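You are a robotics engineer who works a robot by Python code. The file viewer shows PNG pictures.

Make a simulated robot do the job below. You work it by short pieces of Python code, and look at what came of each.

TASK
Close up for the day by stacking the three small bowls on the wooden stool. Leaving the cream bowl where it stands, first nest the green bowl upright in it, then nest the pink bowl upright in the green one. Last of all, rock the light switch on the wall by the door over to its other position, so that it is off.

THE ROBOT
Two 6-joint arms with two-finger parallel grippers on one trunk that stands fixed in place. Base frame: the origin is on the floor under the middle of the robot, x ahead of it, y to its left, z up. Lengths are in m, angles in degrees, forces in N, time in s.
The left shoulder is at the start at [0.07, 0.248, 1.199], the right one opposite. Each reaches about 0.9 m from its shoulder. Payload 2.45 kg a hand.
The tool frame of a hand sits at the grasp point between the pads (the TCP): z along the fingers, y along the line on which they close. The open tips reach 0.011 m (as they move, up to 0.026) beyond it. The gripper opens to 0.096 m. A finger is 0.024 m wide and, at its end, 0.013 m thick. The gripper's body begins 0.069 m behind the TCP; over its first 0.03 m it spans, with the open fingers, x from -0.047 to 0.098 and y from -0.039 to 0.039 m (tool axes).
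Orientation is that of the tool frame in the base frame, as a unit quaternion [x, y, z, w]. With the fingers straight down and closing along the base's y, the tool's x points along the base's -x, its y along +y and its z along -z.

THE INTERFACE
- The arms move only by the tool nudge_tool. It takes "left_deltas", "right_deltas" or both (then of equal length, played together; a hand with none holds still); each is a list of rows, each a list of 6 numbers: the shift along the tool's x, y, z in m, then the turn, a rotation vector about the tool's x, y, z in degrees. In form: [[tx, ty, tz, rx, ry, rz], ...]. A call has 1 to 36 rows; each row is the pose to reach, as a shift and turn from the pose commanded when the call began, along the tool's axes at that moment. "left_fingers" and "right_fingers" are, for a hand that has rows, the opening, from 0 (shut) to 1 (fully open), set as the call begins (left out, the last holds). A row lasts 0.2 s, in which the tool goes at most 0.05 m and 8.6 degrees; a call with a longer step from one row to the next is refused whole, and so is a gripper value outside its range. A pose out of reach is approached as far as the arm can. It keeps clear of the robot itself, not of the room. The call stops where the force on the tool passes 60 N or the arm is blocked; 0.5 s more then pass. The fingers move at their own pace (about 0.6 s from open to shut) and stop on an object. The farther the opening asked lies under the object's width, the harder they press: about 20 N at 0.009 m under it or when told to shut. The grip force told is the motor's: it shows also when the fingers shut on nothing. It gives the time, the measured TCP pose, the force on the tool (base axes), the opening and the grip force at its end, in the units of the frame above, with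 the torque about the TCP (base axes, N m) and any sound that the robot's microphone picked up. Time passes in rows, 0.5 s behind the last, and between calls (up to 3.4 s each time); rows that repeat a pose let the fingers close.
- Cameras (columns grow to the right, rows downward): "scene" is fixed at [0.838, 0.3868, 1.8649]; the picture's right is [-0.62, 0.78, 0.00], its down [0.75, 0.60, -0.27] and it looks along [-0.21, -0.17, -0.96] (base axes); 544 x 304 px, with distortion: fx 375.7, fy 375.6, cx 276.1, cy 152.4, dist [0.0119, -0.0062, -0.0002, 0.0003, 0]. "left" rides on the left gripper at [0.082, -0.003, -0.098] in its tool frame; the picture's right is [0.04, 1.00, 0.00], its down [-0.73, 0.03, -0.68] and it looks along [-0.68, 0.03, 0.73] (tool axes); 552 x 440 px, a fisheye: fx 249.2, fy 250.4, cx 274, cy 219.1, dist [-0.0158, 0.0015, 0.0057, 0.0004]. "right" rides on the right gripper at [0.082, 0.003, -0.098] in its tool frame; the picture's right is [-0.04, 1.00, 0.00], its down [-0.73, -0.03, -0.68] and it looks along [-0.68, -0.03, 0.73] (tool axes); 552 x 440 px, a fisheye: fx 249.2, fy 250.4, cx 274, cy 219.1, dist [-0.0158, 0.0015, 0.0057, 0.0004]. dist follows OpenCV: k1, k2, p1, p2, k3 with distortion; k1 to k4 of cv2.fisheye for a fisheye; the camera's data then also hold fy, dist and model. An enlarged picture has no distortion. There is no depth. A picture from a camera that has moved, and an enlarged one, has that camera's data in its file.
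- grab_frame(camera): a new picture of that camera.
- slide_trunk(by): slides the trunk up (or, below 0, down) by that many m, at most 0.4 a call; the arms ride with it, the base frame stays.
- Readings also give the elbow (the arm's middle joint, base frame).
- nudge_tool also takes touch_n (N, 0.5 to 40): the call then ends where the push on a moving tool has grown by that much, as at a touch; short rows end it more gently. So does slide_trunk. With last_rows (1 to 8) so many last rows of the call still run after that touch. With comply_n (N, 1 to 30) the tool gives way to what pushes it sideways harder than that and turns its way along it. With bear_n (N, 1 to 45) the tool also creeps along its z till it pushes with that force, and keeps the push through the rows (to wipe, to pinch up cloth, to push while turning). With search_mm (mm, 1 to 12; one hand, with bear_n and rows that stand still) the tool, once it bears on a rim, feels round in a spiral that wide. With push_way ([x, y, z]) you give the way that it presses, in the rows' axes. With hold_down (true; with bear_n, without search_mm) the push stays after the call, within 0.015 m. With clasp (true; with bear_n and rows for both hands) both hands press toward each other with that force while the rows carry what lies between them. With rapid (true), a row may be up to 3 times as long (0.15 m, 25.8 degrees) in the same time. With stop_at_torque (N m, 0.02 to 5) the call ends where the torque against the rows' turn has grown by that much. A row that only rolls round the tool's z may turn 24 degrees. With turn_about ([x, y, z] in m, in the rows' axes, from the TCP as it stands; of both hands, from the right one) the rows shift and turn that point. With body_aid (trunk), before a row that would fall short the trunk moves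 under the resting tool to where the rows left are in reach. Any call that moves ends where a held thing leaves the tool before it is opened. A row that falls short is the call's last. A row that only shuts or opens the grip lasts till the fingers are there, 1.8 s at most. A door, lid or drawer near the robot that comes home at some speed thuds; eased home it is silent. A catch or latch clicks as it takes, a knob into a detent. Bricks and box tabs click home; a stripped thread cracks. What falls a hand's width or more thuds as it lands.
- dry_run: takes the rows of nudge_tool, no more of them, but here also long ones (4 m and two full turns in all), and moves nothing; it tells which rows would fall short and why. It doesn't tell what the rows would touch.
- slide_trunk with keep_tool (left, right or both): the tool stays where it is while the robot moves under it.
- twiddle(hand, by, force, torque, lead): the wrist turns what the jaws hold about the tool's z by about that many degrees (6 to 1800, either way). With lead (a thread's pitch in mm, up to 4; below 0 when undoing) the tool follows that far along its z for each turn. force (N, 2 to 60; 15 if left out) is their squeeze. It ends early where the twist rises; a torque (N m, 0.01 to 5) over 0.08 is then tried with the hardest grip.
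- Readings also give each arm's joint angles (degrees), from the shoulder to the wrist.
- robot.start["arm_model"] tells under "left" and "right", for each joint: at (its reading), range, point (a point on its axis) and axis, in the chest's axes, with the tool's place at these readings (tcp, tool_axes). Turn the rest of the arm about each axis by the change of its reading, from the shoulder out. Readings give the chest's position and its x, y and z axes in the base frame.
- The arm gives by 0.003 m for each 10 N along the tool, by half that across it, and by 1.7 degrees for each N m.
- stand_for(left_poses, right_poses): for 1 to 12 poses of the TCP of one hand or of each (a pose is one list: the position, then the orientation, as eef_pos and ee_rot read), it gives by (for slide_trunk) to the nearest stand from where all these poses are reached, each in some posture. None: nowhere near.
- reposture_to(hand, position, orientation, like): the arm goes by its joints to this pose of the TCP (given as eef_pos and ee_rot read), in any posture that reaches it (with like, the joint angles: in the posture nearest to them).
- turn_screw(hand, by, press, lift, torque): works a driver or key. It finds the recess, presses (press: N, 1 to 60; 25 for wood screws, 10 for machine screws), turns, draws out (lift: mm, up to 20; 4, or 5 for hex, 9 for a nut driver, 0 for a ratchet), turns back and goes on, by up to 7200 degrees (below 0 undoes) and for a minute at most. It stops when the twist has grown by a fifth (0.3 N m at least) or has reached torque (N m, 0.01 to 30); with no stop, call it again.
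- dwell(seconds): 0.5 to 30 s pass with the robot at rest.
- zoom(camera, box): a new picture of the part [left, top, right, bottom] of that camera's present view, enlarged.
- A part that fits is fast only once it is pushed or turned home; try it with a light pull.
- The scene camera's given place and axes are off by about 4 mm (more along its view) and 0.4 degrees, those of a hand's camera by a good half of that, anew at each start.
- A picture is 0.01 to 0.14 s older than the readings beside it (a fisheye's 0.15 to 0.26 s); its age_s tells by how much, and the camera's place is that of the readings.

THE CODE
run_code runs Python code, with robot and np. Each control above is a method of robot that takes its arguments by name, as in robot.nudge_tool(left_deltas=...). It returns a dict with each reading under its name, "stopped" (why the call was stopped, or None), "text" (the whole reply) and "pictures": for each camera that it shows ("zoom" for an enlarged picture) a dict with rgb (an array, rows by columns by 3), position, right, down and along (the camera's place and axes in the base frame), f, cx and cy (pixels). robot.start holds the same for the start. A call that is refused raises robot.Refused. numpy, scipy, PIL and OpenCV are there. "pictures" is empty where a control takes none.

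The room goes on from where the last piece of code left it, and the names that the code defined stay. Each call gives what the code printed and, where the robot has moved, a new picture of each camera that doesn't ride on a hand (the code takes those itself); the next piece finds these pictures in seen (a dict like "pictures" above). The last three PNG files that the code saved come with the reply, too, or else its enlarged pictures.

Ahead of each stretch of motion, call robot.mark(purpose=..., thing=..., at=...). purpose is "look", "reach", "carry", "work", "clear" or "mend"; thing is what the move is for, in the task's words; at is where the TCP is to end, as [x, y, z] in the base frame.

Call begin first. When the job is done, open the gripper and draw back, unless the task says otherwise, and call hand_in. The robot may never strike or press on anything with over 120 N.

Request:
begin()

```text
The code runs in /workdir/runs/start0.
time: 0.0
left_eef_pos: [0.5645, 0.2492, 1.2871]
left_ee_rot: [0.0, 1.0, -0.001, 0.0]
left_contact_force: [0.9, -0.1, 1.0]
left_ft_torque: [0.0, 0.0, 0.03]
left_grip_width: 0.096
left_gripper_force: 0.0
left_joint angles: [156.7, 0.0, 0.0, 78.9, 0.0, -77.7, 0.0]
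left_elbow: [0.2497, 0.2453, 1.5312]
right_eef_pos: [0.6483, 0.0053, 1.2766]
right_ee_rot: [0.0, 1.0, -0.001, -0.002]
right_contact_force: [-1.4, 0.5, 0.0]
right_ft_torque: [0.01, -0.03, 0.02]
right_grip_width: 0.096
right_gripper_force: 0.0
right_joint angles: [117.4, -21.6, 0.0, 1.4, 10.5, -113.7, 23.7]
right_elbow: [0.3928, -0.1071, 1.3307]
trunk travel left (down, up): [-0.684, 0.156]
chest position: [0.0048, 0.002, 1.1992]
chest axes: [[1.0, -0.0004, -0.0042], [0.0004, 1.0, -0.001], [0.0042, 0.001, 1.0]]
at 0 s; pictures: scene
```

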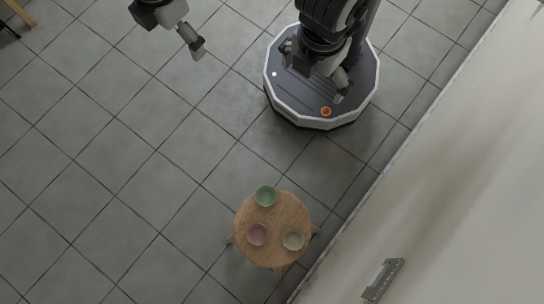

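```python
import numpy as np, cv2
from PIL import Image
print(robot.start.keys())
print(robot.start['arm_model'])
p=robot.start['pictures']['scene']
print({k:v for k,v in p.items() if k!='rgb'})
z=robot.zoom(camera='scene',box=[210,170,330,290])
Image.fromarray(z['pictures']['zoom']['rgb']).save('z.png')
print(z['text'])
l=robot.grab_frame(camera='left'); Image.fromarray(l['pictures']['left']['rgb']).save('l.png')
r=robot.grab_frame(camera='right'); Image.fromarray(r['pictures']['right']['rgb']).save('r.png')
print({k:v for k,v in l['pictures']['left'].items() if k!='rgb'})
```

```text
dict_keys(['stopped', 'text', 'time', 'left_eef_pos', 'left_ee_rot', 'left_contact_force', 'left_ft_torque', 'left_grip_width', 'left_gripper_force', 'left_joint angles', 'left_elbow', 'right_eef_pos', 'right_ee_rot', 'right_contact_force', 'right_ft_torque', 'right_grip_width', 'right_gripper_force', 'right_joint angles', 'right_elbow', 'trunk travel left (down, up)', 'chest position', 'chest axes', 'pictures', 'arm_model'])
{'left': {'at': [156.75, 0.01, 0.0, 78.88, 0.0, -77.69, 0.0], 'range': [[-66.0, 170.0], [-23.0, 147.0], [0.0, 0.0], [2.0, 144.0], [-164.0, 164.0], [-115.0, 115.0], [-172.0, 172.0]], 'point': [[0.0649, 0.1748, 0.0007], [0.0649, 0.2471, 0.0008], [0.109, 0.247, 0.1045], [0.2403, 0.2468, 0.3346], [0.3442, 0.2468, 0.3444], [0.5512, 0.2468, 0.3008], [0.5517, 0.2469, 0.2458]], 'axis': [[0.0, -1.0, -0.001], [-0.9205, -0.0004, 0.3909], [0.0, 0.0, 0.0], [0.0, 1.0, 0.0009], [-0.9786, -0.0002, 0.206], [0.0, -1.0, -0.0009], [-0.0074, -0.0009, 1.0]], 'slides': [False, False, False, False, False, False, False], 'tcp': [0.5528, 0.247, 0.0942], 'tool_axes': [[-1.0, 0.0, -0.0074], [0.0, 1.0, 0.0009], [0.0074, 0.0009, -1.0]]}, 'right': {'at': [117.36, -21.57, 0.0, 1.45, 10.54, -113.74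, 23.68], 'range': [[-66.0, 170.0], [-23.0, 147.0], [0.0, 0.0], [2.0, 144.0], [-164.0, 164.0], [-115.0, 115.0], [-172.0, 172.0]], 'point': [[0.0649, -0.1771, 0.0004], [0.0649, -0.2494, 0.0003], [0.1578, -0.208, 0.0489], [0.389, -0.1113, 0.1349], [0.4585, -0.0745, 0.2034], [0.6353, 0.0032, 0.2898], [0.6357, 0.0032, 0.2349]], 'axis': [[0.0, -1.0, -0.001], [0.4633, 0.0008, -0.8862], [0.0, 0.0, 0.0], [-0.3258, 0.9301, -0.1695], [0.8356, 0.3672, 0.4087], [0.4012, -0.916, 0.0026], [0.0071, 0.0002, -1.0]], 'slides': [False, False, False, False, False, False, False], 'tcp': [0.6368, 0.0032, 0.0833], 'tool_axes': [[-1.0, 0.0005, -0.0071], [0.0005, 1.0, 0.0002], [0.0071, 0.0002, -1.0]]}}
{'position': array([0.838 , 0.3868, 1.8649]), 'right': array([-0.6226,  0.7825,  0.    ]), 'down': array([ 0.7535,  0.5996, -0.2697]), 'along': array([-0.211 , -0.1679, -0.9629]), 'f': 375.7, 'cx': 276.1, 'cy': 152.4, 'fy': 375.6, 'dist': array([ 0.0119, -0.0062, -0.0002,  0.0003,  0.    ]), 'model': 'radial', 'age_s': 0.022}
2.56 times; it has an f, cx and cy of its own
{'position': array([0.4827, 0.2468, 1.3859]), 'right': array([-0.0394,  0.9992,  0.0019]), 'down': array([0.7337, 0.0277, 0.6789]), 'along': array([ 0.6783,  0.028 , -0.7342]), 'f': 249.2, 'cx': 274.0, 'cy': 219.1, 'fy': 250.4, 'dist': array([-0.0158,  0.0015,  0.0057,  0.0004]), 'model': 'fisheye', 'age_s': 0.191}
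at 0 s; pictures: z.png, l.png, r.png
```

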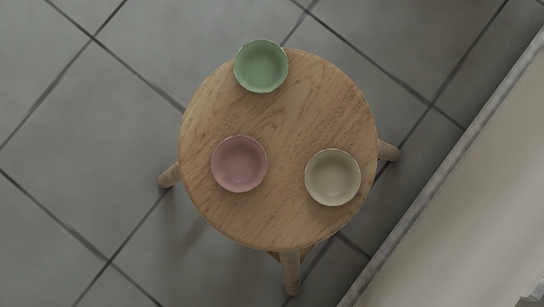

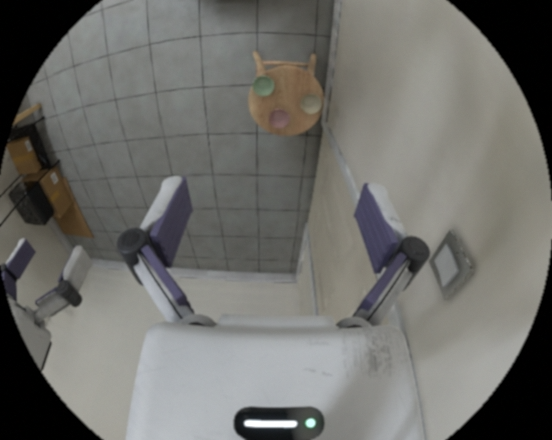

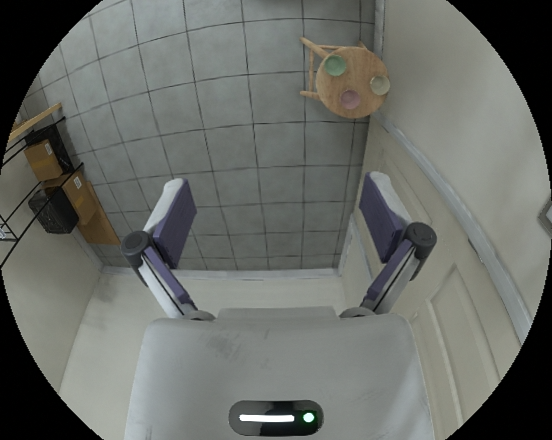

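```python
def ray(p,u,v):
    f=p['f'];fy=p.get('fy',f)
    K=np.array([[f,0,p['cx']],[0,fy,p['cy']],[0,0,1.]])
    pt=np.array([[[u,v]]],float)
    m=p.get('model')
    if m=='fisheye': x,y=cv2.fisheye.undistortPoints(pt,K,np.array(p['dist'],float))[0,0]
    elif m=='radial': x,y=cv2.undistortPoints(pt,K,np.array(p['dist'],float))[0,0]
    else: x,y=(u-p['cx'])/f,(v-p['cy'])/fy
    d=x*np.array(p['right'])+y*np.array(p['down'])+np.array(p['along'])
    return np.array(p['position'],float),d/np.linalg.norm(d)
def proj(p,P):
    P=np.atleast_2d(P).astype(float)-p['position']
    c=np.stack([P@p['right'],P@p['down'],P@p['along']],1)
    f=p['f'];fy=p.get('fy',f)
    K=np.array([[f,0,p['cx']],[0,fy,p['cy']],[0,0,1.]])
    m=p.get('model')
    if m=='fisheye':
        r=np.hypot(c[:,0],c[:,1]);th=np.arctan2(r,c[:,2]);k=p['dist']
        td=th*(1+k[0]*th**2+k[1]*th**4+k[2]*th**6+k[3]*th**8)
        return np.stack([f*td*c[:,0]/r+p['cx'],fy*td*c[:,1]/r+p['cy']],1)
    if m=='radial': return cv2.projectPoints(c,np.zeros(3),np.zeros(3),K,np.array(p['dist'],float))[0][:,0]
    return np.stack([f*c[:,0]/c[:,2]+p['cx'],fy*c[:,1]/c[:,2]+p['cy']],1)
def tri(rays):
    A=np.zeros((3,3));b=np.zeros(3)
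    for o,d in rays:
        M=np.eye(3)-np.outer(d,d);A+=M;b+=M@o
    X=np.linalg.solve(A,b)
    return X,[float(np.linalg.norm(np.cross(X-o,d))) for o,d in rays]
def onz(p,u,v,z):
    o,d=ray(p,u,v);return o+d*(z-o[2])/d[2]
def zoom(cam,box,name=None,scale=1):
    z=robot.zoom(camera=cam,box=box)['pictures']['zoom']
    if name:
        im=Image.fromarray(z['rgb'])
        if scale!=1: im=im.resize((int(im.width*scale),int(im.height*scale)),Image.BICUBIC)
        im.save(name)
    return z
zs=zoom('scene',[217,180,327,260],'zs.png',2)
zl=zoom('left',[238,50,338,140],'zl.png',2)
zr=zoom('right',[300,35,400,125],'zr.png',2)
for q in (zs,zl,zr): print({k:v for k,v in q.items() if k!='rgb'},q['rgb'].shape)
```

```text
{'position': array([0.838 , 0.3868, 1.8649]), 'right': array([-0.6226,  0.7825,  0.    ]), 'down': array([ 0.7535,  0.5996, -0.2697]), 'along': array([-0.211 , -0.1679, -0.9629]), 'f': 1443.6, 'cx': 287.6, 'cy': -106.1, 'age_s': 0.022} (307, 544, 3)
{'position': array([0.4827, 0.2468, 1.3859]), 'right': array([-0.0394,  0.9992,  0.0019]), 'down': array([0.7337, 0.0277, 0.6789]), 'along': array([ 0.6783,  0.028 , -0.7342]), 'f': 1094.0, 'cx': 198.2, 'cy': 910.6, 'age_s': 0.191} (552, 552, 3)
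{'position': array([0.5649, 0.01  , 1.3745]), 'right': array([ 4.090e-02,  9.992e-01, -8.000e-04]), 'down': array([ 0.734 , -0.0295,  0.6785]), 'along': array([ 0.6779, -0.0284, -0.7347]), 'f': 860.8, 'cx': -79.1, 'cy': 893.9, 'age_s': 0.178} (552, 552, 3)
at 0 s; pictures: zs.png, zl.png, zr.png
```

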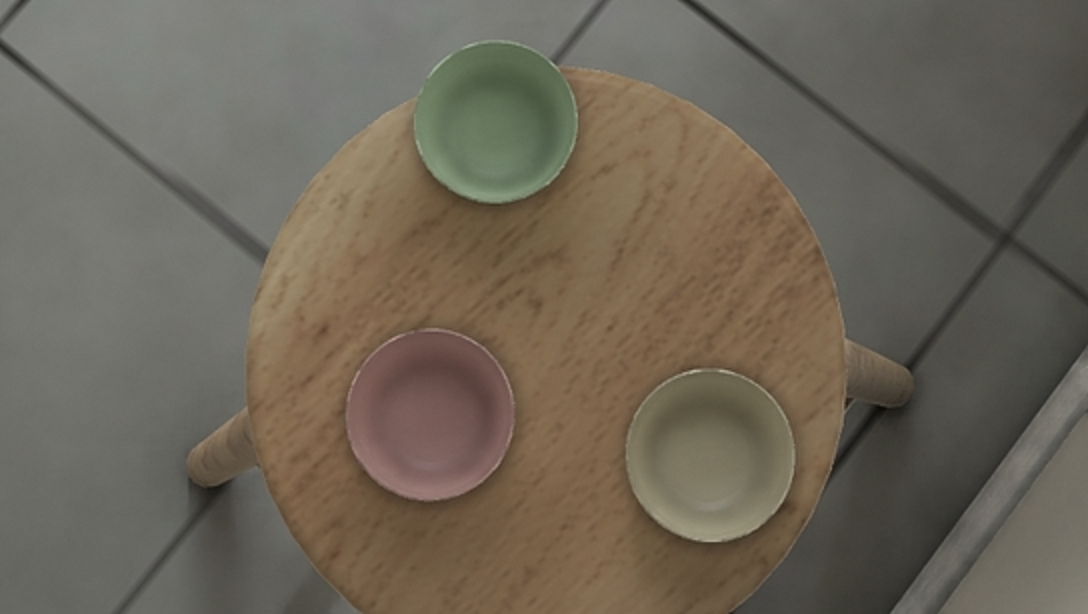

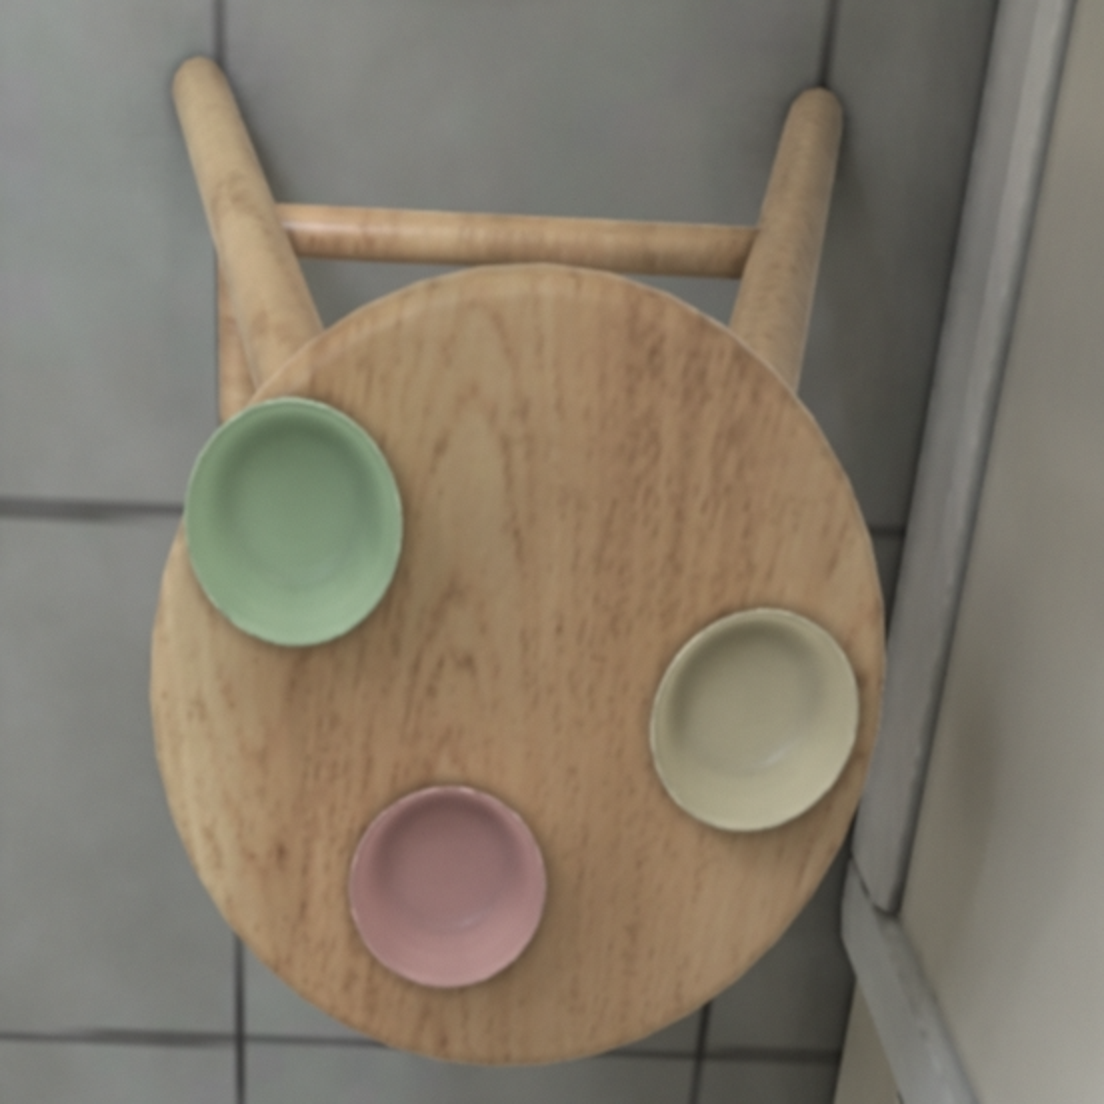

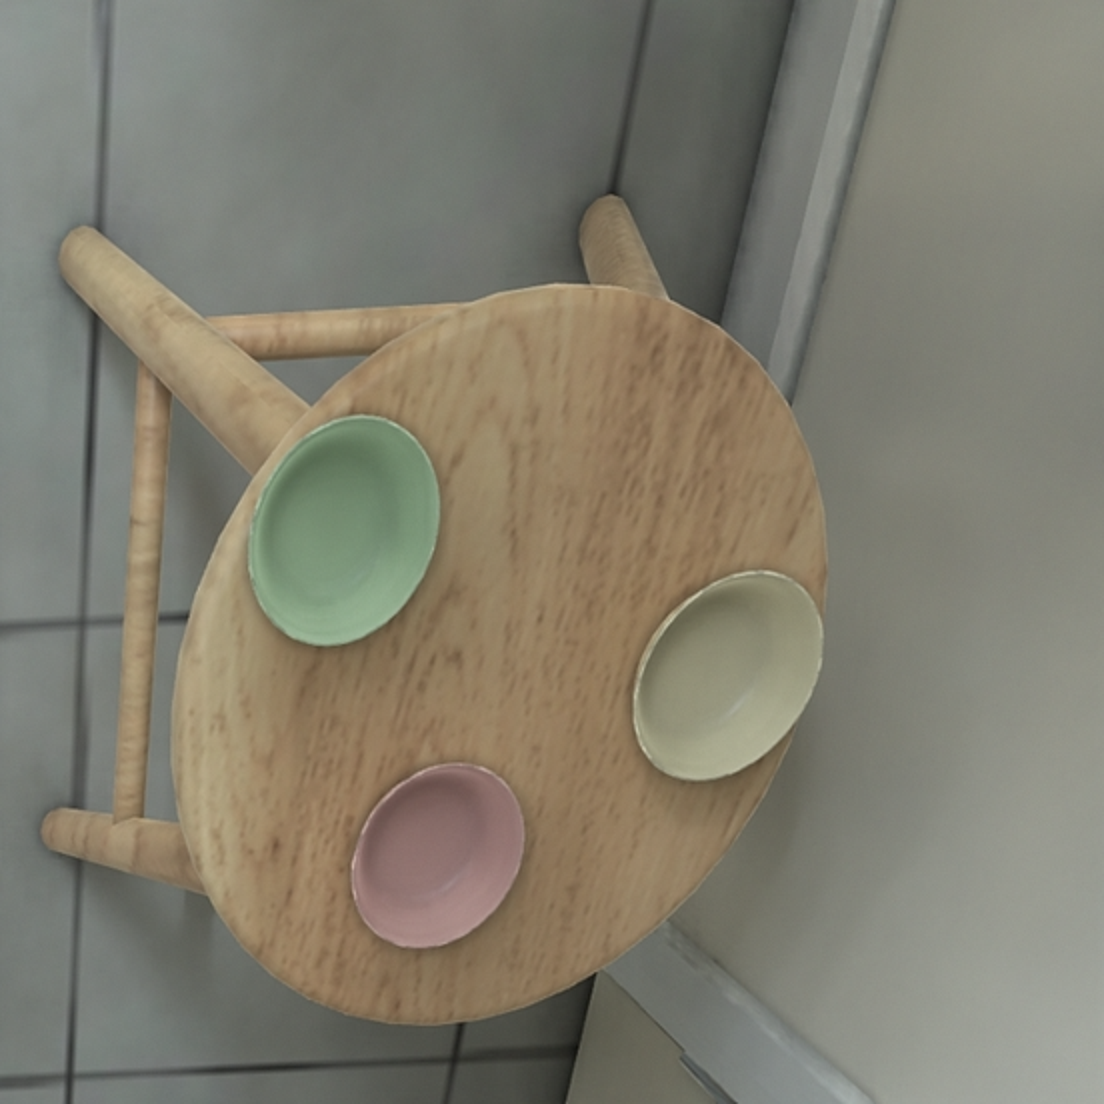

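```python
from scipy.optimize import least_squares
# bounding boxes (l,t,r,b) in 2x images
bb={'green':[(414,40,578,205),(184,397,403,646),(248,415,440,646)],
'pink':[(346,328,515,501),(349,785,546,988),(351,763,525,948)],
'cream':[(626,368,795,542),(650,607,859,831),(633,570,823,781)],
}
def circ(c,r,n=360):
    t=np.linspace(0,2*np.pi,n,endpoint=False);return np.stack([c[0]+r*np.cos(t),c[1]+r*np.sin(t),np.full(n,c[2])],1)
def fitbb(ps,bbs,x0,sc=2):
    def res(x):
        o=[]
        for p,b in zip(ps,bbs):
            q=proj(p,circ(x[:3],x[3]));q=(q+0.5)*sc-0.5
            m=[q[:,0].min(),q[:,1].min(),q[:,0].max(),q[:,1].max()]
            o+=[a-c for a,c in zip(m,b) if c is not None]
        return np.array(o)
    s=least_squares(res,x0);return s.x,s.fun
B={}
for k,v in bb.items():
    x,r=fitbb([zs,zl,zr],v,[.7,.3,.5,.04]);B[k]=x;print(k,x.round(4),r.round(1))
    print('  hands only',fitbb([zl,zr],v[1:],x)[0].round(4))
x,r=fitbb([zs,zl,zr],[(246,67,846,None),(150,None,885,1066),(None,None,828,1025)],[.7,.3,.5,.15]);print('stool',x.round(4),r.round(1))
s1=zoom('scene',[345,245,425,304],'zs.png',2)
s2=zoom('left',[415,220,495,305],'zl.png',1.5)
s3=zoom('right',[500,185,552,250],'zr.png',1)
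```

```text
green [0.6825 0.2189 0.4608 0.0407] [ 7.9 -5.  10.1 -4.8  2.4 -0.2  2.4 -0.3 -5.8  6.4 -6.1  6.2]
  hands only [0.6792 0.2183 0.4748 0.04  ]
pink [0.8118 0.283  0.4632 0.0406] [ 7.7 -3.5  9.4 -2.2  1.4  1.1  1.4 -0.2 -5.8  5.3 -6.7  5.7]
  hands only [0.8064 0.2817 0.4768 0.04  ]
cream [0.7426 0.399  0.4652 0.0406] [ 9.8 -5.3 12.2 -3.6  1.   0.9  0.5 -0.1 -6.2  6.8 -6.   6. ]
  hands only [0.7387 0.3966 0.4768 0.0401]
stool [0.7566 0.3083 0.424  0.1478] [ 6.6 -5.6  9.   3.4 -2.6  3.4 -8.9  6.7]
at 0 s; pictures: zs.png, zl.png, zr.png
```

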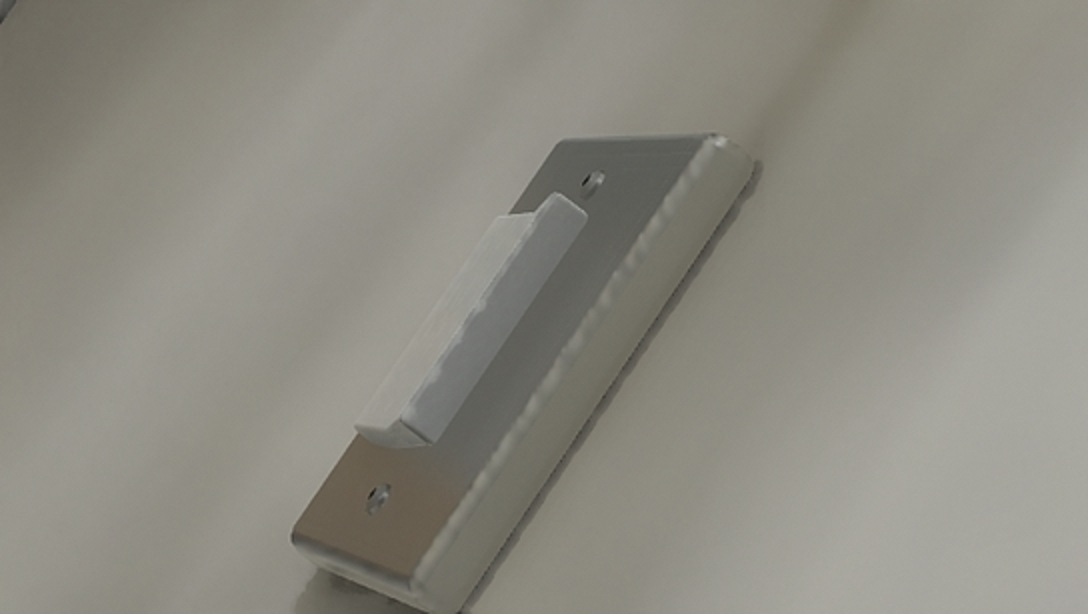

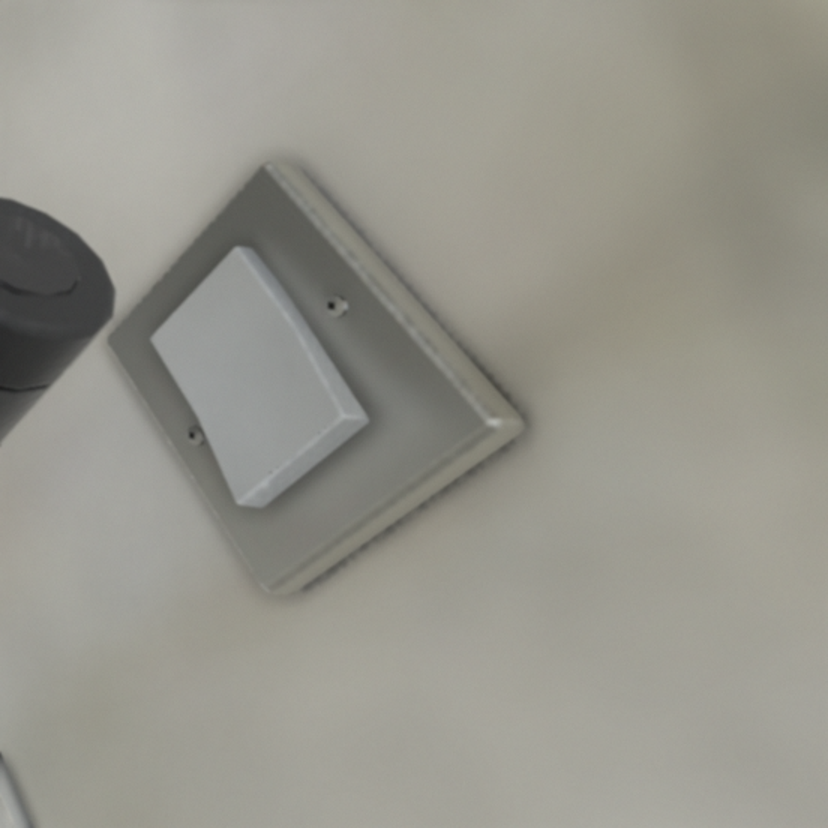

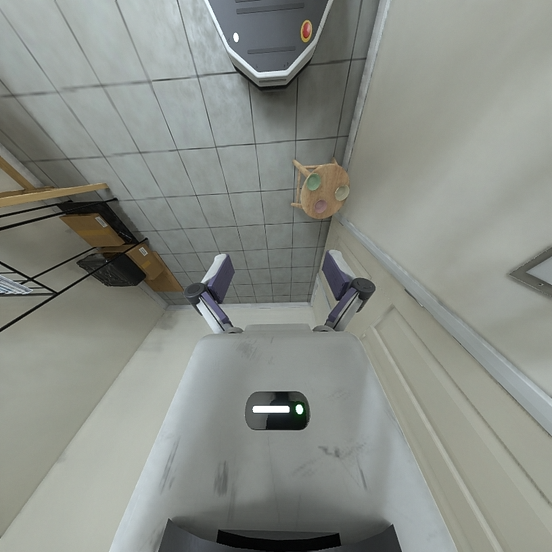

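```python
from scipy.spatial.transform import Rotation as Rot, Slerp
def R_(p,u,v,sc): return ray(p,(u+.5)/sc-.5,(v+.5)/sc-.5)
pairs={'screw near':((593,183),(337,306)),'screw far':((378,498),(196,435)),
'rock top near front':((556,194),(345,416)),'rock top near base':((587,214),(368,420)),'rock top far front':((402,420),(238,503)),'rock top far base':((433,444),(262,506)),
'rock bot near':((499,217),(238,247)),'rock bot far':((356,427),(151,340)),
'plate bot near':((556,141),(265,165)),'plate bot far':((291,538),(108,343)),'plate top near':((712,136),(493,424)),'plate top far':((413,585),(268,590))}
for k,(a,b) in pairs.items():
    X,e=tri([R_(s1,*a,2),R_(s2,*b,1.5)]);print(k,X.round(4),np.round(e,4))
def Rtool(tilt,yaw=0):
    R0=Rot.from_quat([0,1,0,0])
    return Rot.from_euler('z',yaw,degrees=True)*Rot.from_euler('y',-tilt,degrees=True)*R0
print(Rtool(25).as_matrix().round(2))
for t in (0,10,15,20,25,30):
    q=list(Rtool(t).as_quat())
    poses=[[.68,.218,.48]+q,[.808,.282,.48]+q,[.74,.397,.49]+q,[.808,.282,.55]+q,[.74,.397,.56]+q,[.68,.218,.56]+q]
    try: print(t,robot.stand_for(left_poses=poses)['text'])
    except Exception as e: print(e)
```

```text
screw near [0.7227 0.5443 1.1927] [0.0005 0.0005]
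screw far [0.785  0.5444 1.1922] [0.0003 0.0003]
rock top near front [0.7324 0.5343 1.2196] [0.0004 0.0004]
rock top near base [0.7321 0.5394 1.2208] [0.0002 0.0002]
rock top far front [0.7755 0.5343 1.2194] [0.0001 0.0001]
rock top far base [0.7754 0.54   1.2203] [0.0004 0.0004]
rock bot near [0.7324 0.5415 1.1644] [0.0006 0.0006]
rock bot far [0.7759 0.5414 1.1647] [0.0003 0.0003]
plate bot near [0.7132 0.5455 1.1507] [0.0011 0.0011]
plate bot far [0.7962 0.5462 1.151 ] [0.0005 0.0005]
plate top near [0.7124 0.5451 1.2342] [0.0005 0.0005]
plate top far [0.7953 0.5455 1.2344] [0.0002 0.0002]
[[-0.91  0.    0.42]
 [ 0.    1.    0.  ]
 [-0.42  0.   -0.91]]
0 by: None
10 by: None
15 by: None
20 by: None
25 by: -0.5
30 by: -0.5
at 0 s; pictures: scene
```

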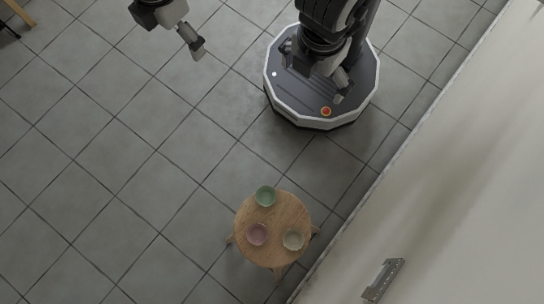

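```python
a=zoom('left',[110,160,230,300],'zs.png',1.5)
b=zoom('scene',[160,10,230,70],'zl.png',2)
c=zoom('right',[362,70,398,102],'zr.png',1.5)
```

```text
at 0 s; pictures: zs.png, zl.png, zr.png
```

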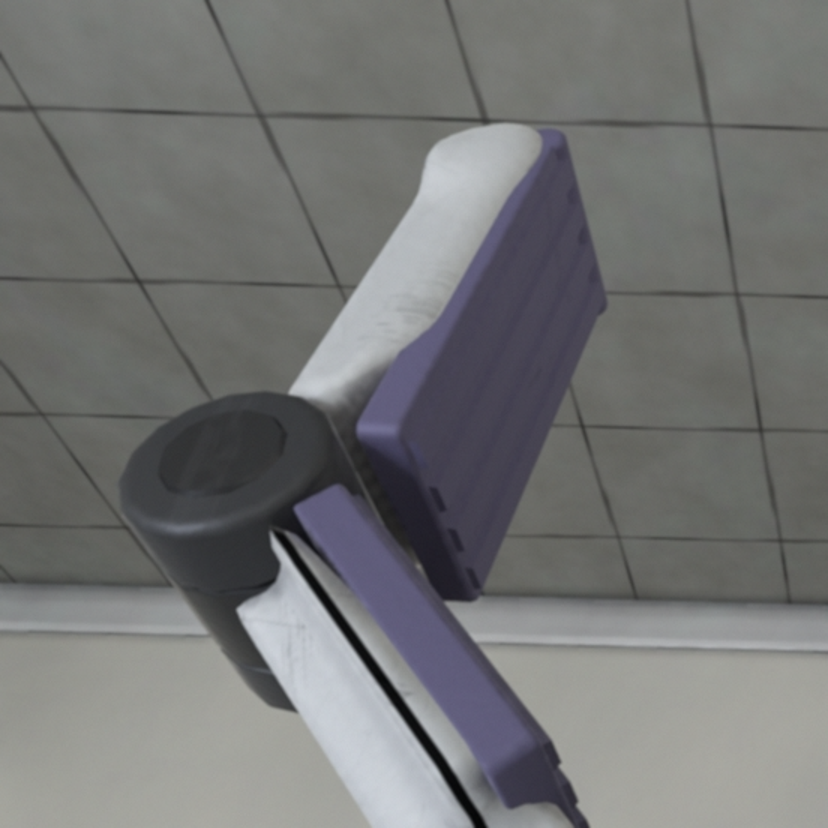

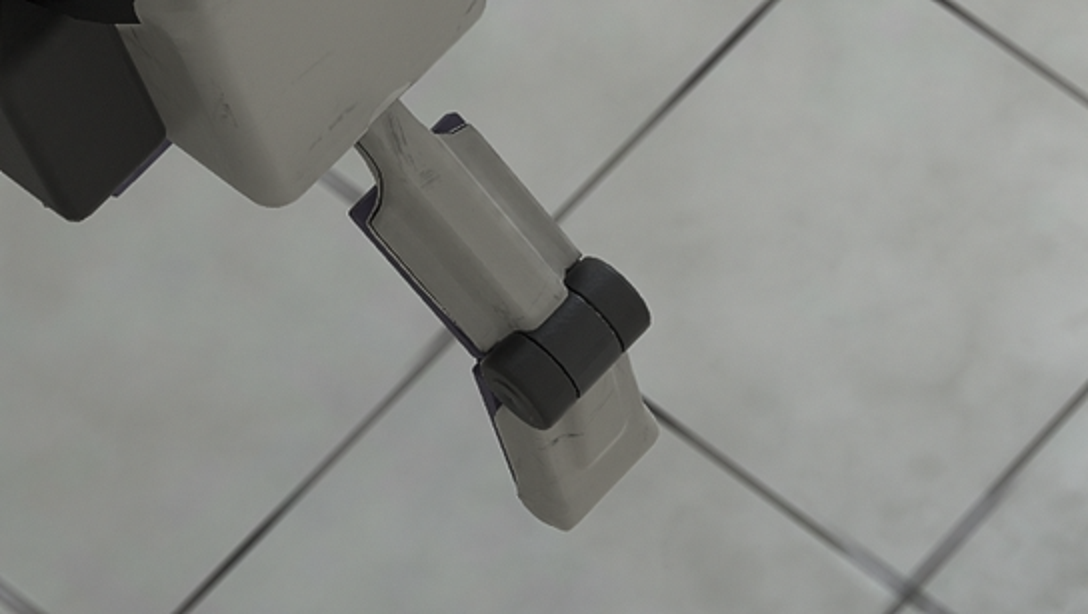

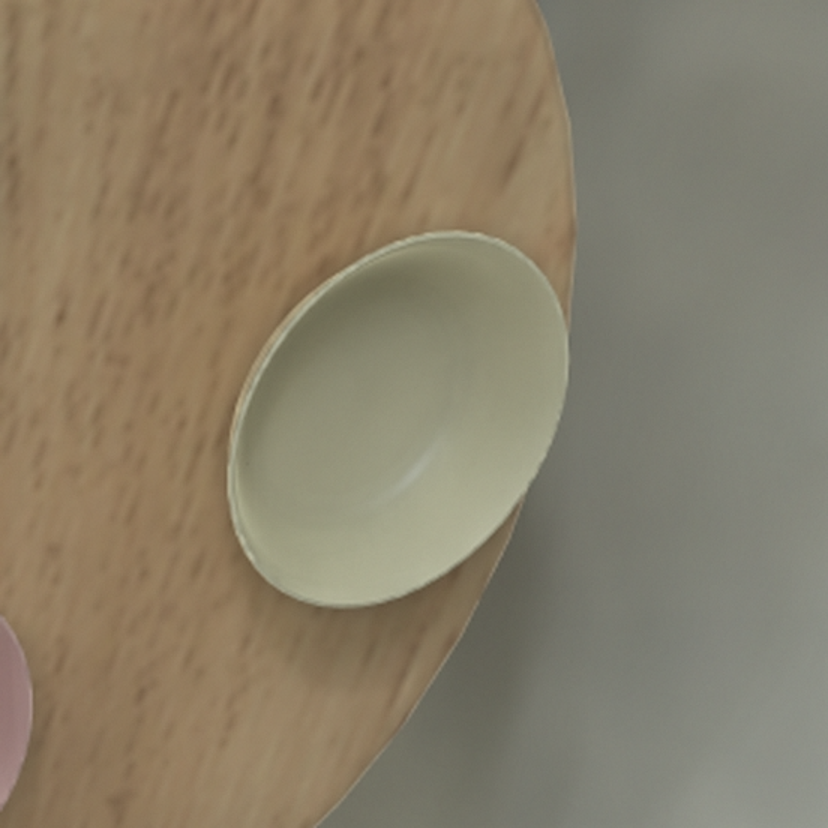

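```python
AM=robot.start['arm_model']['left']
IDX=[0,1,3,4,5,6]
def fk(q,chest=np.array([0.0048,0.002,1.1992]),axes=np.array(robot.start['chest axes']),AM=AM):
    T=np.eye(4);pts=[]
    for i in range(7):
        ax=np.array(AM['axis'][i]);p=np.array(AM['point'][i])
        pts.append(T[:3,:3]@p+T[:3,3])
        if np.linalg.norm(ax)<.5: continue
        R=Rot.from_rotvec(ax/np.linalg.norm(ax)*np.radians(q[i]-AM['at'][i])).as_matrix()
        M=np.eye(4);M[:3,:3]=R;M[:3,3]=p-R@p;T=T@M
    P=T[:3,:3]@np.array(AM['tcp'])+T[:3,3];R=T[:3,:3]@np.array(AM['tool_axes']).T
    C=axes.T
    return chest+C@P,Rot.from_matrix(C@R),chest+np.array(pts)@C.T
def ik(P,R,q0,dz=0):
    lo=np.array([AM['range'][i][0] for i in IDX]);hi=np.array([AM['range'][i][1] for i in IDX])
    ch=np.array([0.0048,0.002,1.1992+dz])
    def full(x):
        q=np.zeros(7);q[IDX]=x;return q
    def res(x):
        p,r,_=fk(full(x),ch);return np.r_[(p-P)*10,(r*R.inv()).as_rotvec()]
    s=least_squares(res,np.clip(np.array(q0)[IDX],lo+.1,hi-.1),bounds=(lo,hi))
    return full(s.x),np.linalg.norm(s.fun),fk(full(s.x),ch)[2]
q0=robot.start['left_joint angles'];print(fk(q0)[0])
for dz in (-.4,-.5,-.55):
  for t in (15,20,25,30):
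    print(dz,t)
    for n,P in dict(g=[.68,.218,.48],c=[.74,.397,.49],ch=[.74,.397,.55],p=[.805,.282,.48],ph=[.805,.282,.55]).items():
        q,e,pts=ik(np.array(P),Rtool(t),[110,0,0,50,0,-70,0],dz);print('   ',n,q.round(0),round(e,3))
# pad corners in the tool frame
Rl=Rot.from_quat(robot.start['left_ee_rot']);Pl=np.array(robot.start['left_eef_pos'])
for uv in [(565,132),(608,305),(402,430),(482,598)]:
    o,d=R_(a,*uv,1.5);o=Rl.inv().apply(o-Pl);d=Rl.inv().apply(d)
    print((o+d*(-0.048-o[1])/d[1]).round(4))
```

```text
[0.55805343 0.24882482 1.29029636]
-0.4 15
    g [113.  -4.   0.  79.   2. -19.   2.] 0.0
    c [104.  15.   0.  53.   0. -37. -15.] 0.0
    ch [111.  15.   0.  56.  -3. -40. -13.] 0.0
    p [ 85.   3.   0.  10.   1. -59.  -3.] 0.014
    ph [ 97.   3.   0.  25.   0. -57.  -3.] 0.0
-0.4 20
    g [114.  -4.   0.  84.   2. -11.   2.] 0.0
    c [107.  15.   0.  59.   2. -27. -17.] 0.0
    ch [114.  16.   0.  63.  -2. -31. -14.] 0.0
    p [ 94.   3.   0.  33.   1. -42.  -4.] 0.0
    ph [103.   3.   0.  40.   0. -44.  -3.] 0.0
-0.4 25
    g [115.  -4.   0.  88.  -0.  -2.   5.] 0.0
    c [108.  16.   0.  65.   6. -19. -21.] 0.0
    ch [116.  17.   0.  68.  -1. -22. -16.] 0.0
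    p [ 98.   3.   0.  43.   2. -30.  -4.] 0.0
    ph [107.   3.   0.  49.   1. -33.  -4.] 0.0
-0.4 30
    g [115.  -4.   0.  91.   4.   6.   1.] 0.0
    c [109.  17.   0.  70.  17. -11. -33.] 0.0
    ch [117.  17.   0.  73.   4. -14. -21.] 0.0
    p [100.   3.   0.  51.   3. -20.  -6.] 0.0
    ph [109.   3.   0.  56.   2. -23.  -5.] 0.0
-0.5 15
    g [125.  -4.   0.  83.   3. -27.   1.] 0.0
    c [116.  15.   0.  57.  -4. -43. -12.] 0.0
    ch [121.  15.   0.  56.  -5. -49. -11.] 0.0
    p [101.   3.   0.  27.   0. -59.  -3.] 0.0
    ph [106.   3.   0.  25.  -0. -66.  -3.] 0.0
-0.5 20
    g [126.  -4.   0.  88.   4. -19.   1.] 0.0
    c [118.  16.   0.  64.  -4. -34. -12.] 0.0
    ch [124.  16.   0.  63.  -6. -40. -11.] 0.0
    p [106.   3.   0.  41.   0. -45.  -3.] 0.0
    ph [112.   3.   0.  40.  -0. -52.  -3.] 0.0
-0.5 25
    g [127.  -4.   0.  92.   5. -11.  -1.] 0.0
    c [120.  17.   0.  69.  -3. -26. -14.] 0.0
    ch [126.  17.   0.  69.  -6. -32. -11.] 0.0
    p [110.   3.   0.  50.   0. -35.  -4.] 0.0
    ph [116.   3.   0.  50.  -0. -41.  -3.] 0.0
-0.5 30
    g [128.  -5.   0.  96.  16.  -2. -11.] 0.0
    c [121.  18.   0.  74.  -2. -17. -16.] 0.0
    ch [128.  18.   0.  74.  -6. -23. -12.] 0.0
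    p [112.   3.   0.  57.   1. -25.  -4.] 0.0
    ph [119.   3.   0.  57.   0. -31.  -3.] 0.0
-0.55 15
    g [130.  -4.   0.  83.   3. -32.   1.] 0.0
    c [120.  15.   0.  56.  -5. -48. -11.] 0.0
    ch [124.  15.   0.  54.  -6. -55. -11.] 0.0
    p [105.   3.   0.  26.   0. -63.  -3.] 0.0
    ph [104.   3.   0.  12.   0. -77.  -3.] 0.0
-0.55 20
    g [132.  -4.   0.  88.   4. -24.   0.] 0.0
    c [123.  16.   0.  63.  -5. -39. -11.] 0.0
    ch [127.  16.   0.  61.  -6. -46. -10.] 0.0
    p [111.   3.   0.  41.  -0. -50.  -3.] 0.0
    ph [115.   3.   0.  37.  -0. -58.  -3.] 0.0
-0.55 25
    g [133.  -4.   0.  92.   5. -16.  -0.] 0.0
    c [125.  17.   0.  69.  -6. -30. -12.] 0.0
    ch [130.  16.   0.  67.  -7. -37. -10.] 0.0
    p [114.   3.   0.  50.   0. -39.  -3.] 0.0
    ph [119.   3.   0.  47.  -0. -47.  -3.] 0.0
-0.55 30
    g [134.  -5.   0.  96.   8.  -8.  -4.] 0.0
    c [127.  18.   0.  74.  -5. -22. -13.] 0.0
    ch [132.  17.   0.  73.  -7. -29. -11.] 0.0
    p [117.   3.   0.  58.   0. -29.  -4.] 0.0
    ph [122.   3.   0.  55.  -0. -37.  -3.] 0.0
[ 0.0082 -0.048   0.013 ]
[-0.0165 -0.048   0.0129]
[ 0.0103 -0.048  -0.0332]
[-0.0132 -0.048  -0.0325]
at 0 s; pictures: none, as the robot has not moved
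```

```python
robot.mark(purpose='reach',thing='green bowl',at=[0.5645,0.249,0.887])
st=robot.slide_trunk(by=-0.4);print(st['text'])
l=robot.grab_frame(camera='left')['pictures']['left']; Image.fromarray(l['rgb']).save('l.png')
r=robot.grab_frame(camera='right')['pictures']['right']; Image.fromarray(r['rgb']).save('r.png')
```

```text
time: 4.9
left_eef_pos: [0.5634, 0.2506, 0.8884]
left_ee_rot: [0.0, 1.0, -0.001, 0.0]
left_contact_force: [0.4, 0.5, 0.1]
left_ft_torque: [0.0, 0.0, -0.04]
left_grip_width: 0.096
left_gripper_force: 0.1
left_joint angles: [156.6, 0.1, 0.0, 78.5, 0.0, -78.0, 0.0]
left_elbow: [0.244, 0.2512, 1.1314]
right_eef_pos: [0.6463, 0.0052, 0.8777]
right_ee_rot: [0.001, 1.0, -0.001, -0.002]
right_contact_force: [-0.5, 0.7, -0.7]
right_ft_torque: [-0.03, 0.04, 0.02]
right_grip_width: 0.096
right_gripper_force: 0.0
right_joint angles: [117.7, -21.5, 0.0, 2.2, 10.6, -113.4, 23.6]
right_elbow: [0.3935, -0.1116, 0.9323]
trunk travel left (down, up): [-0.284, 0.556]
chest position: [0.0035, 0.0001, 0.7991]
chest axes: [[1.0, 0.0, -0.0044], [0.0, 1.0, -0.0009], [0.0044, 0.0009, 1.0]]
at 5 s; pictures: scene, l.png, r.png
```

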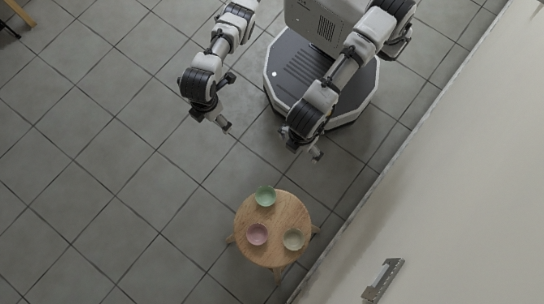

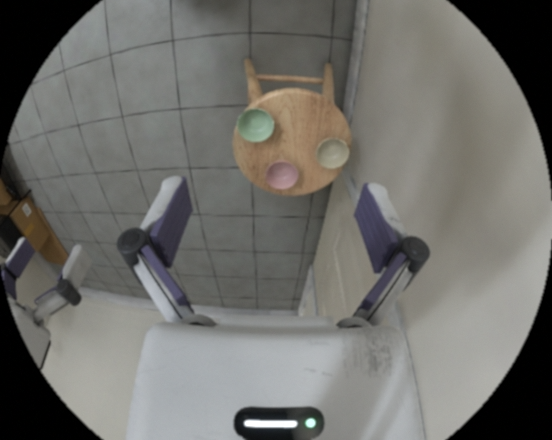

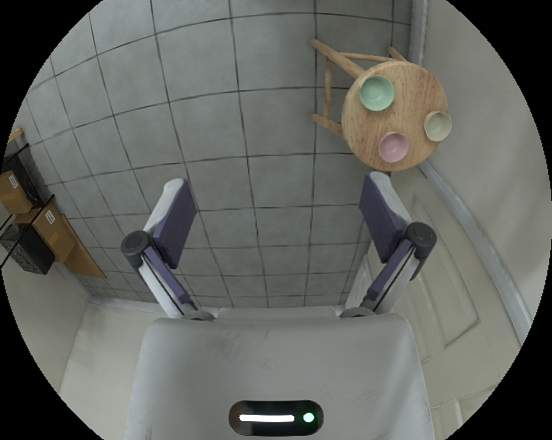

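```python
zl2=zoom('left',[228,80,358,200],'zl.png',2)
zr2=zoom('right',[335,55,460,175],'zr.png',2)
```

```text
at 5 s; pictures: zl.png, zr.png
```

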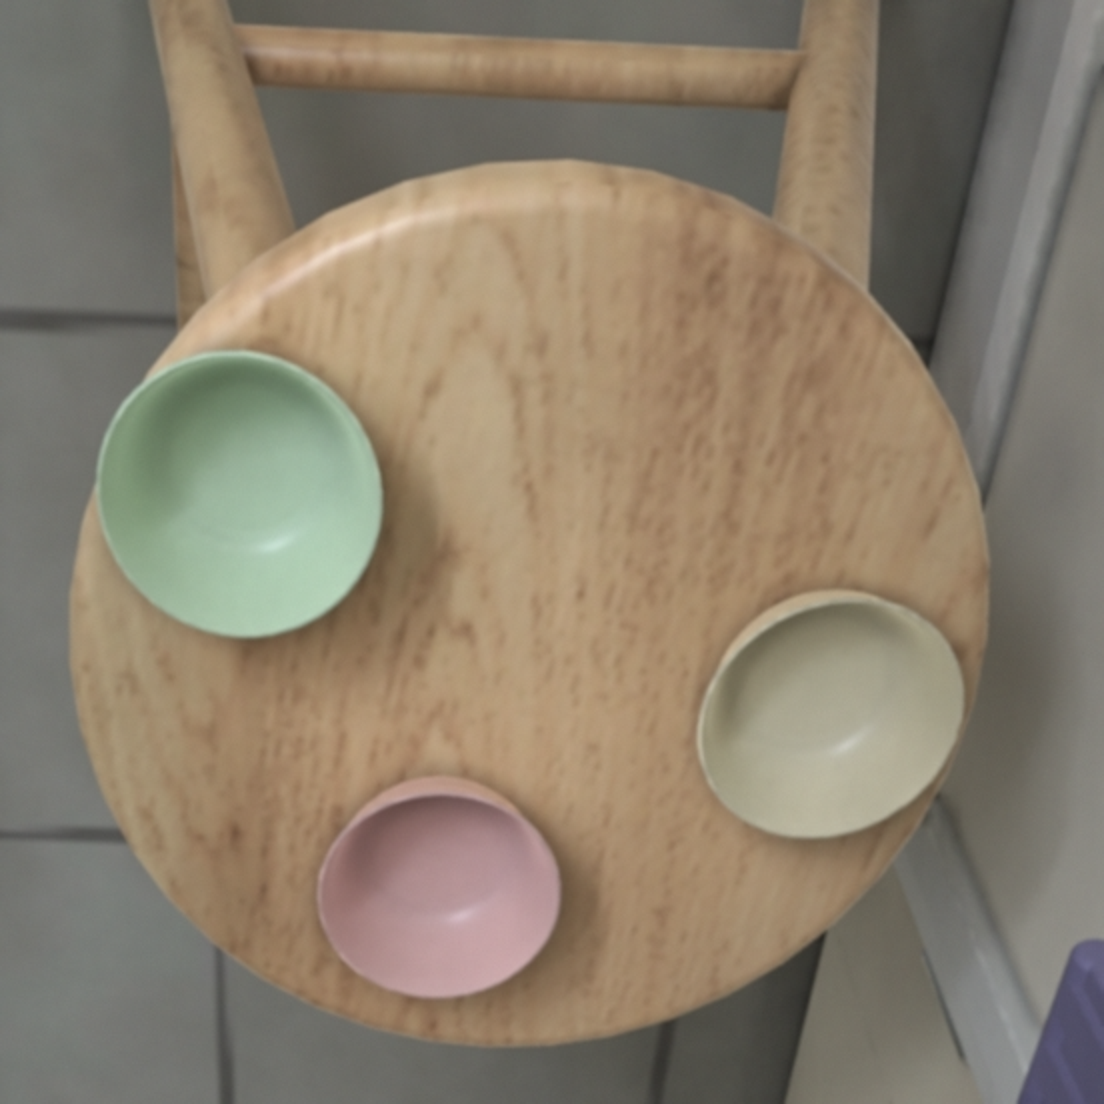

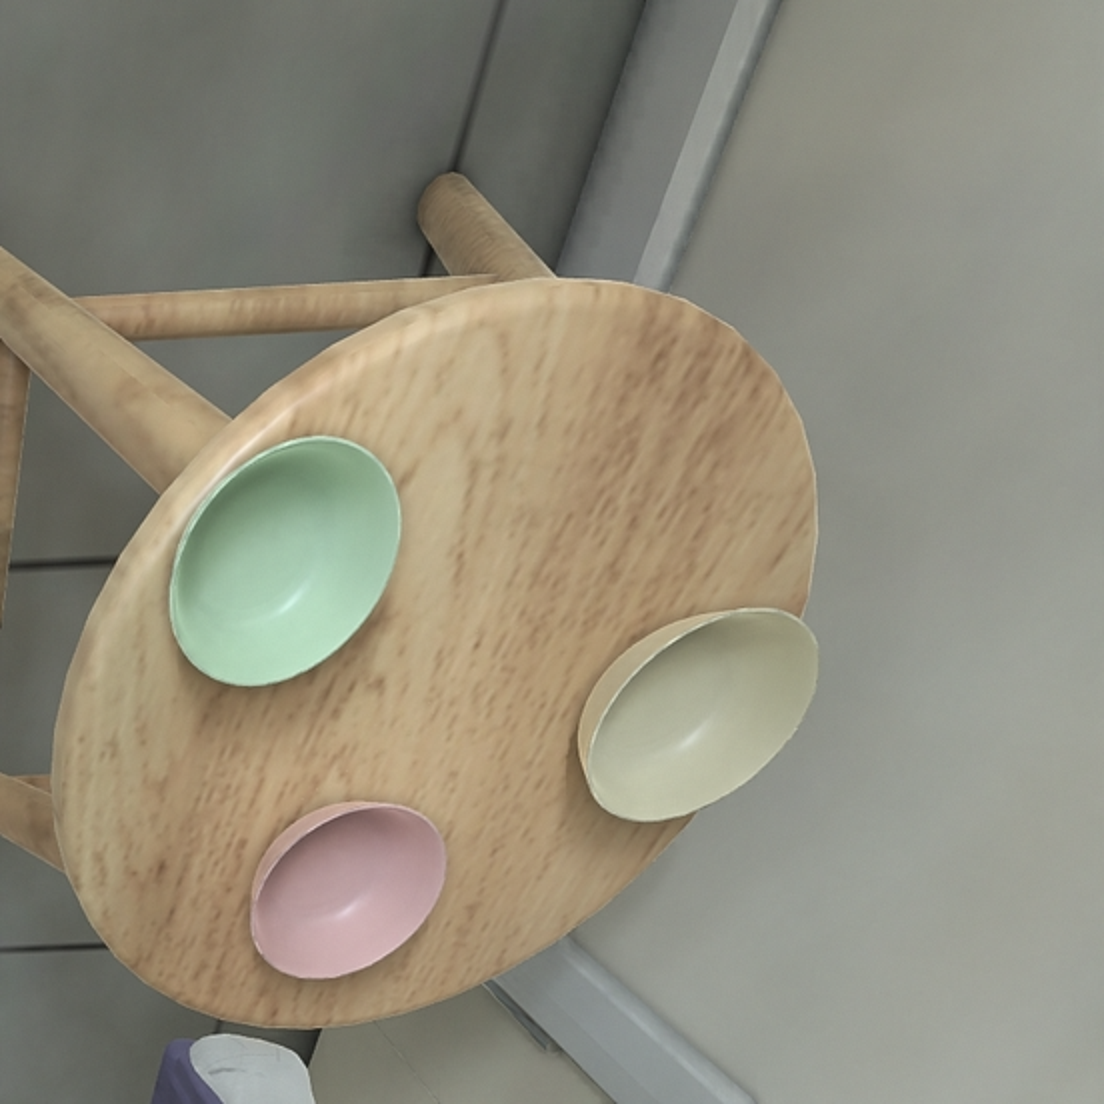

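```python
bb2={'green':[(96,350,383,638),(169,435,401,686)],'pink':[(318,792,561,998),(251,802,446,979)],'cream':[(698,599,965,838),(587,608,819,822)]}
for k in bb2:
    x,r_=fitbb([zl2,zr2],bb2[k],B[k]);print(k,x.round(4),r_.round(1))
    x,r_=fitbb([zl2,zl],[bb2[k][0],bb[k][1]],B[k]);print('  L only',x.round(4),r_.round(1))
    x,r_=fitbb([zl2,zr2,zl,zr],bb2[k]+bb[k][1:],B[k]);print('  all',x.round(4),r_.round(1));B[k]=x
CMD=[np.array(st['left_eef_pos']),Rot.from_quat(st['left_ee_rot'])]
def rows_for(poses,base=None):
    P0,R0=base or CMD
    return [list(map(float,np.r_[R0.inv().apply(P-P0),np.degrees((R0.inv()*R).as_rotvec())])) for P,R in poses]
def path(ctrl,R1,vmax=.04,wmax=6.5,n=None,base=None,rfrac=(0,1)):
    # Bezier through control points with eased speed
    from math import comb
    P0,R0=base or CMD
    C=np.array([P0]+[np.array(c,float) for c in ctrl]);m=len(C)-1
    t=np.linspace(0,1,400);Bz=sum(comb(m,i)*((1-t)**(m-i)*t**i)[:,None]*C[i] for i in range(m+1))
    s=np.r_[0,np.cumsum(np.linalg.norm(np.diff(Bz,axis=0),axis=1))];L=s[-1]
    ang=np.degrees((R0.inv()*R1).magnitude())/(rfrac[1]-rfrac[0])
    if n is None: n=int(np.ceil(max(L/vmax,ang/wmax)))+2
    w=np.ones(n)
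    for i,f in enumerate((.35,.7)):
        if n>2*i+1: w[i]=min(w[i],f);w[-1-i]=min(w[-1-i],f)
    u=np.cumsum(w)/w.sum();sl=Slerp([0,1],Rot.concatenate([R0,R1]))
    return [(np.array([np.interp(x*L,s,Bz[:,j]) for j in range(3)]),sl(float(np.clip((x-rfrac[0])/(rfrac[1]-rfrac[0]),0,1)))) for x in u]
def show(s):
    print('stopped',s['stopped']);print('\n'.join(x for x in s['text'].split('\n') if not x.startswith(('right_','chest axes','trunk'))))
def go(poses,**kw):
    global st
    st=robot.nudge_tool(left_deltas=rows_for(poses),**kw);show(st)
    if st['stopped']: CMD[:]=[np.array(st['left_eef_pos']),Rot.from_quat(st['left_ee_rot'])]
    else: CMD[:]=list(poses[-1])
    print('err',(np.array(st['left_eef_pos'])-poses[-1][0]).round(4),np.degrees((Rot.from_quat(st['left_ee_rot'])*poses[-1][1].inv()).as_rotvec()).round(2))
    return st
def grab(cam,name):
    p=robot.grab_frame(camera=cam)['pictures'][cam];Image.fromarray(p['rgb']).resize((p['rgb'].shape[1]*2,p['rgb'].shape[0]*2),Image.BICUBIC).save(name);return p
pp=path([[.655,.218,.565]],Rtool(15))
print(robot.dry_run(left_deltas=rows_for(pp))['text'])
for t in (15,20,25):
    print(t,robot.dry_run(left_deltas=rows_for([(np.array(P),Rtool(t)) for P in ([.68,.218,.48],[.74,.397,.55],[.74,.397,.485],[.79,.282,.55],[.803,.282,.48],[.80,.282,.54])]))['text'])
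```

```text
green [0.6774 0.2141 0.4847 0.0394] [-0.5 -1.7 -0.5 -1.8  0.7  2.3  1.   2.1]
  L only [0.6762 0.2161 0.4893 0.0392] [ 5.3  0.4  6.4  1.2 -7.2 -0.4 -8.2 -1.7]
  all [0.678  0.2156 0.4825 0.0396] [ 5.3 -2.7  5.7 -2.2  2.3  2.4  2.8  2.4 -8.2  0.2 -8.7 -0.6 -1.1  1.1
 -1.5  1.1]
pink [0.8029 0.2765 0.4852 0.0391] [-0.3 -2.5 -0.5 -0.8  0.5  3.3  0.9  1. ]
  L only [0.805  0.2787 0.4825 0.0395] [ 5.4 -1.5  6.2  0.9 -6.7  1.6 -7.7 -0.8]
  all [0.8047 0.2788 0.4821 0.0396] [ 5.5 -3.3  6.5 -0.5  1.1  3.6  2.4  2.  -6.6  0.3 -7.5 -1.9 -1.6  0.6
 -2.9  0.8]
cream [0.7367 0.3899 0.4854 0.0391] [ 0.4 -2.8 -1.3 -0.8  0.2  2.8  1.2  1.7]
  L only [0.74   0.3938 0.4784 0.0398] [ 6.2 -4.   5.9 -0.8 -7.   4.1 -8.4  2. ]
  all [0.7379 0.393  0.4818 0.0396] [ 7.  -5.   6.9 -1.6  0.6  2.2  2.7  2.1 -6.9  1.2 -8.7 -1.1 -2.4  3.2
 -3.   1.8]
every row is in reach
15 every row is in reach
20 every row is in reach
25 every row is in reach
at 5 s; pictures: scene
```

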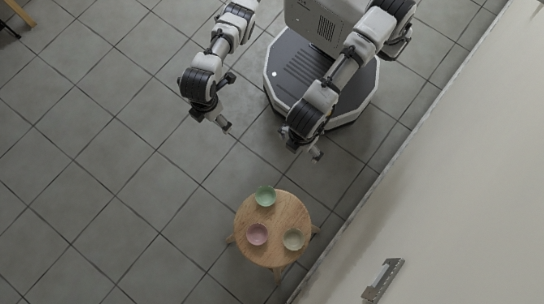

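```python
robot.mark(purpose='reach',thing='green bowl',at=[.658,.215,.56])
go(path([[.62,.228,.70],[.658,.215,.56]],Rtool(15)))
l3=grab('left','l.png')
r3=grab('right','r.png')
```

```text
stopped None
time: 8.3
left_eef_pos: [0.6566, 0.2124, 0.5617]
left_ee_rot: [-0.002, 0.992, 0.001, 0.128]
left_contact_force: [0.2, 0.1, 0.8]
left_ft_torque: [-0.02, -0.02, -0.01]
left_grip_width: 0.096
left_gripper_force: 0.1
left_joint angles: [126.2, -5.1, 0.0, 89.7, 4.4, -21.6, 0.8]
left_elbow: [0.3912, 0.2118, 0.9969]
left joints allow a turn about the tool's z of: [170.0, -170.0]
chest position: [0.0038, -0.0001, 0.7993]
err [-0.0014 -0.0026  0.0017] [0.08 0.3  0.24]
at 8 s; pictures: scene, l.png, r.png
```

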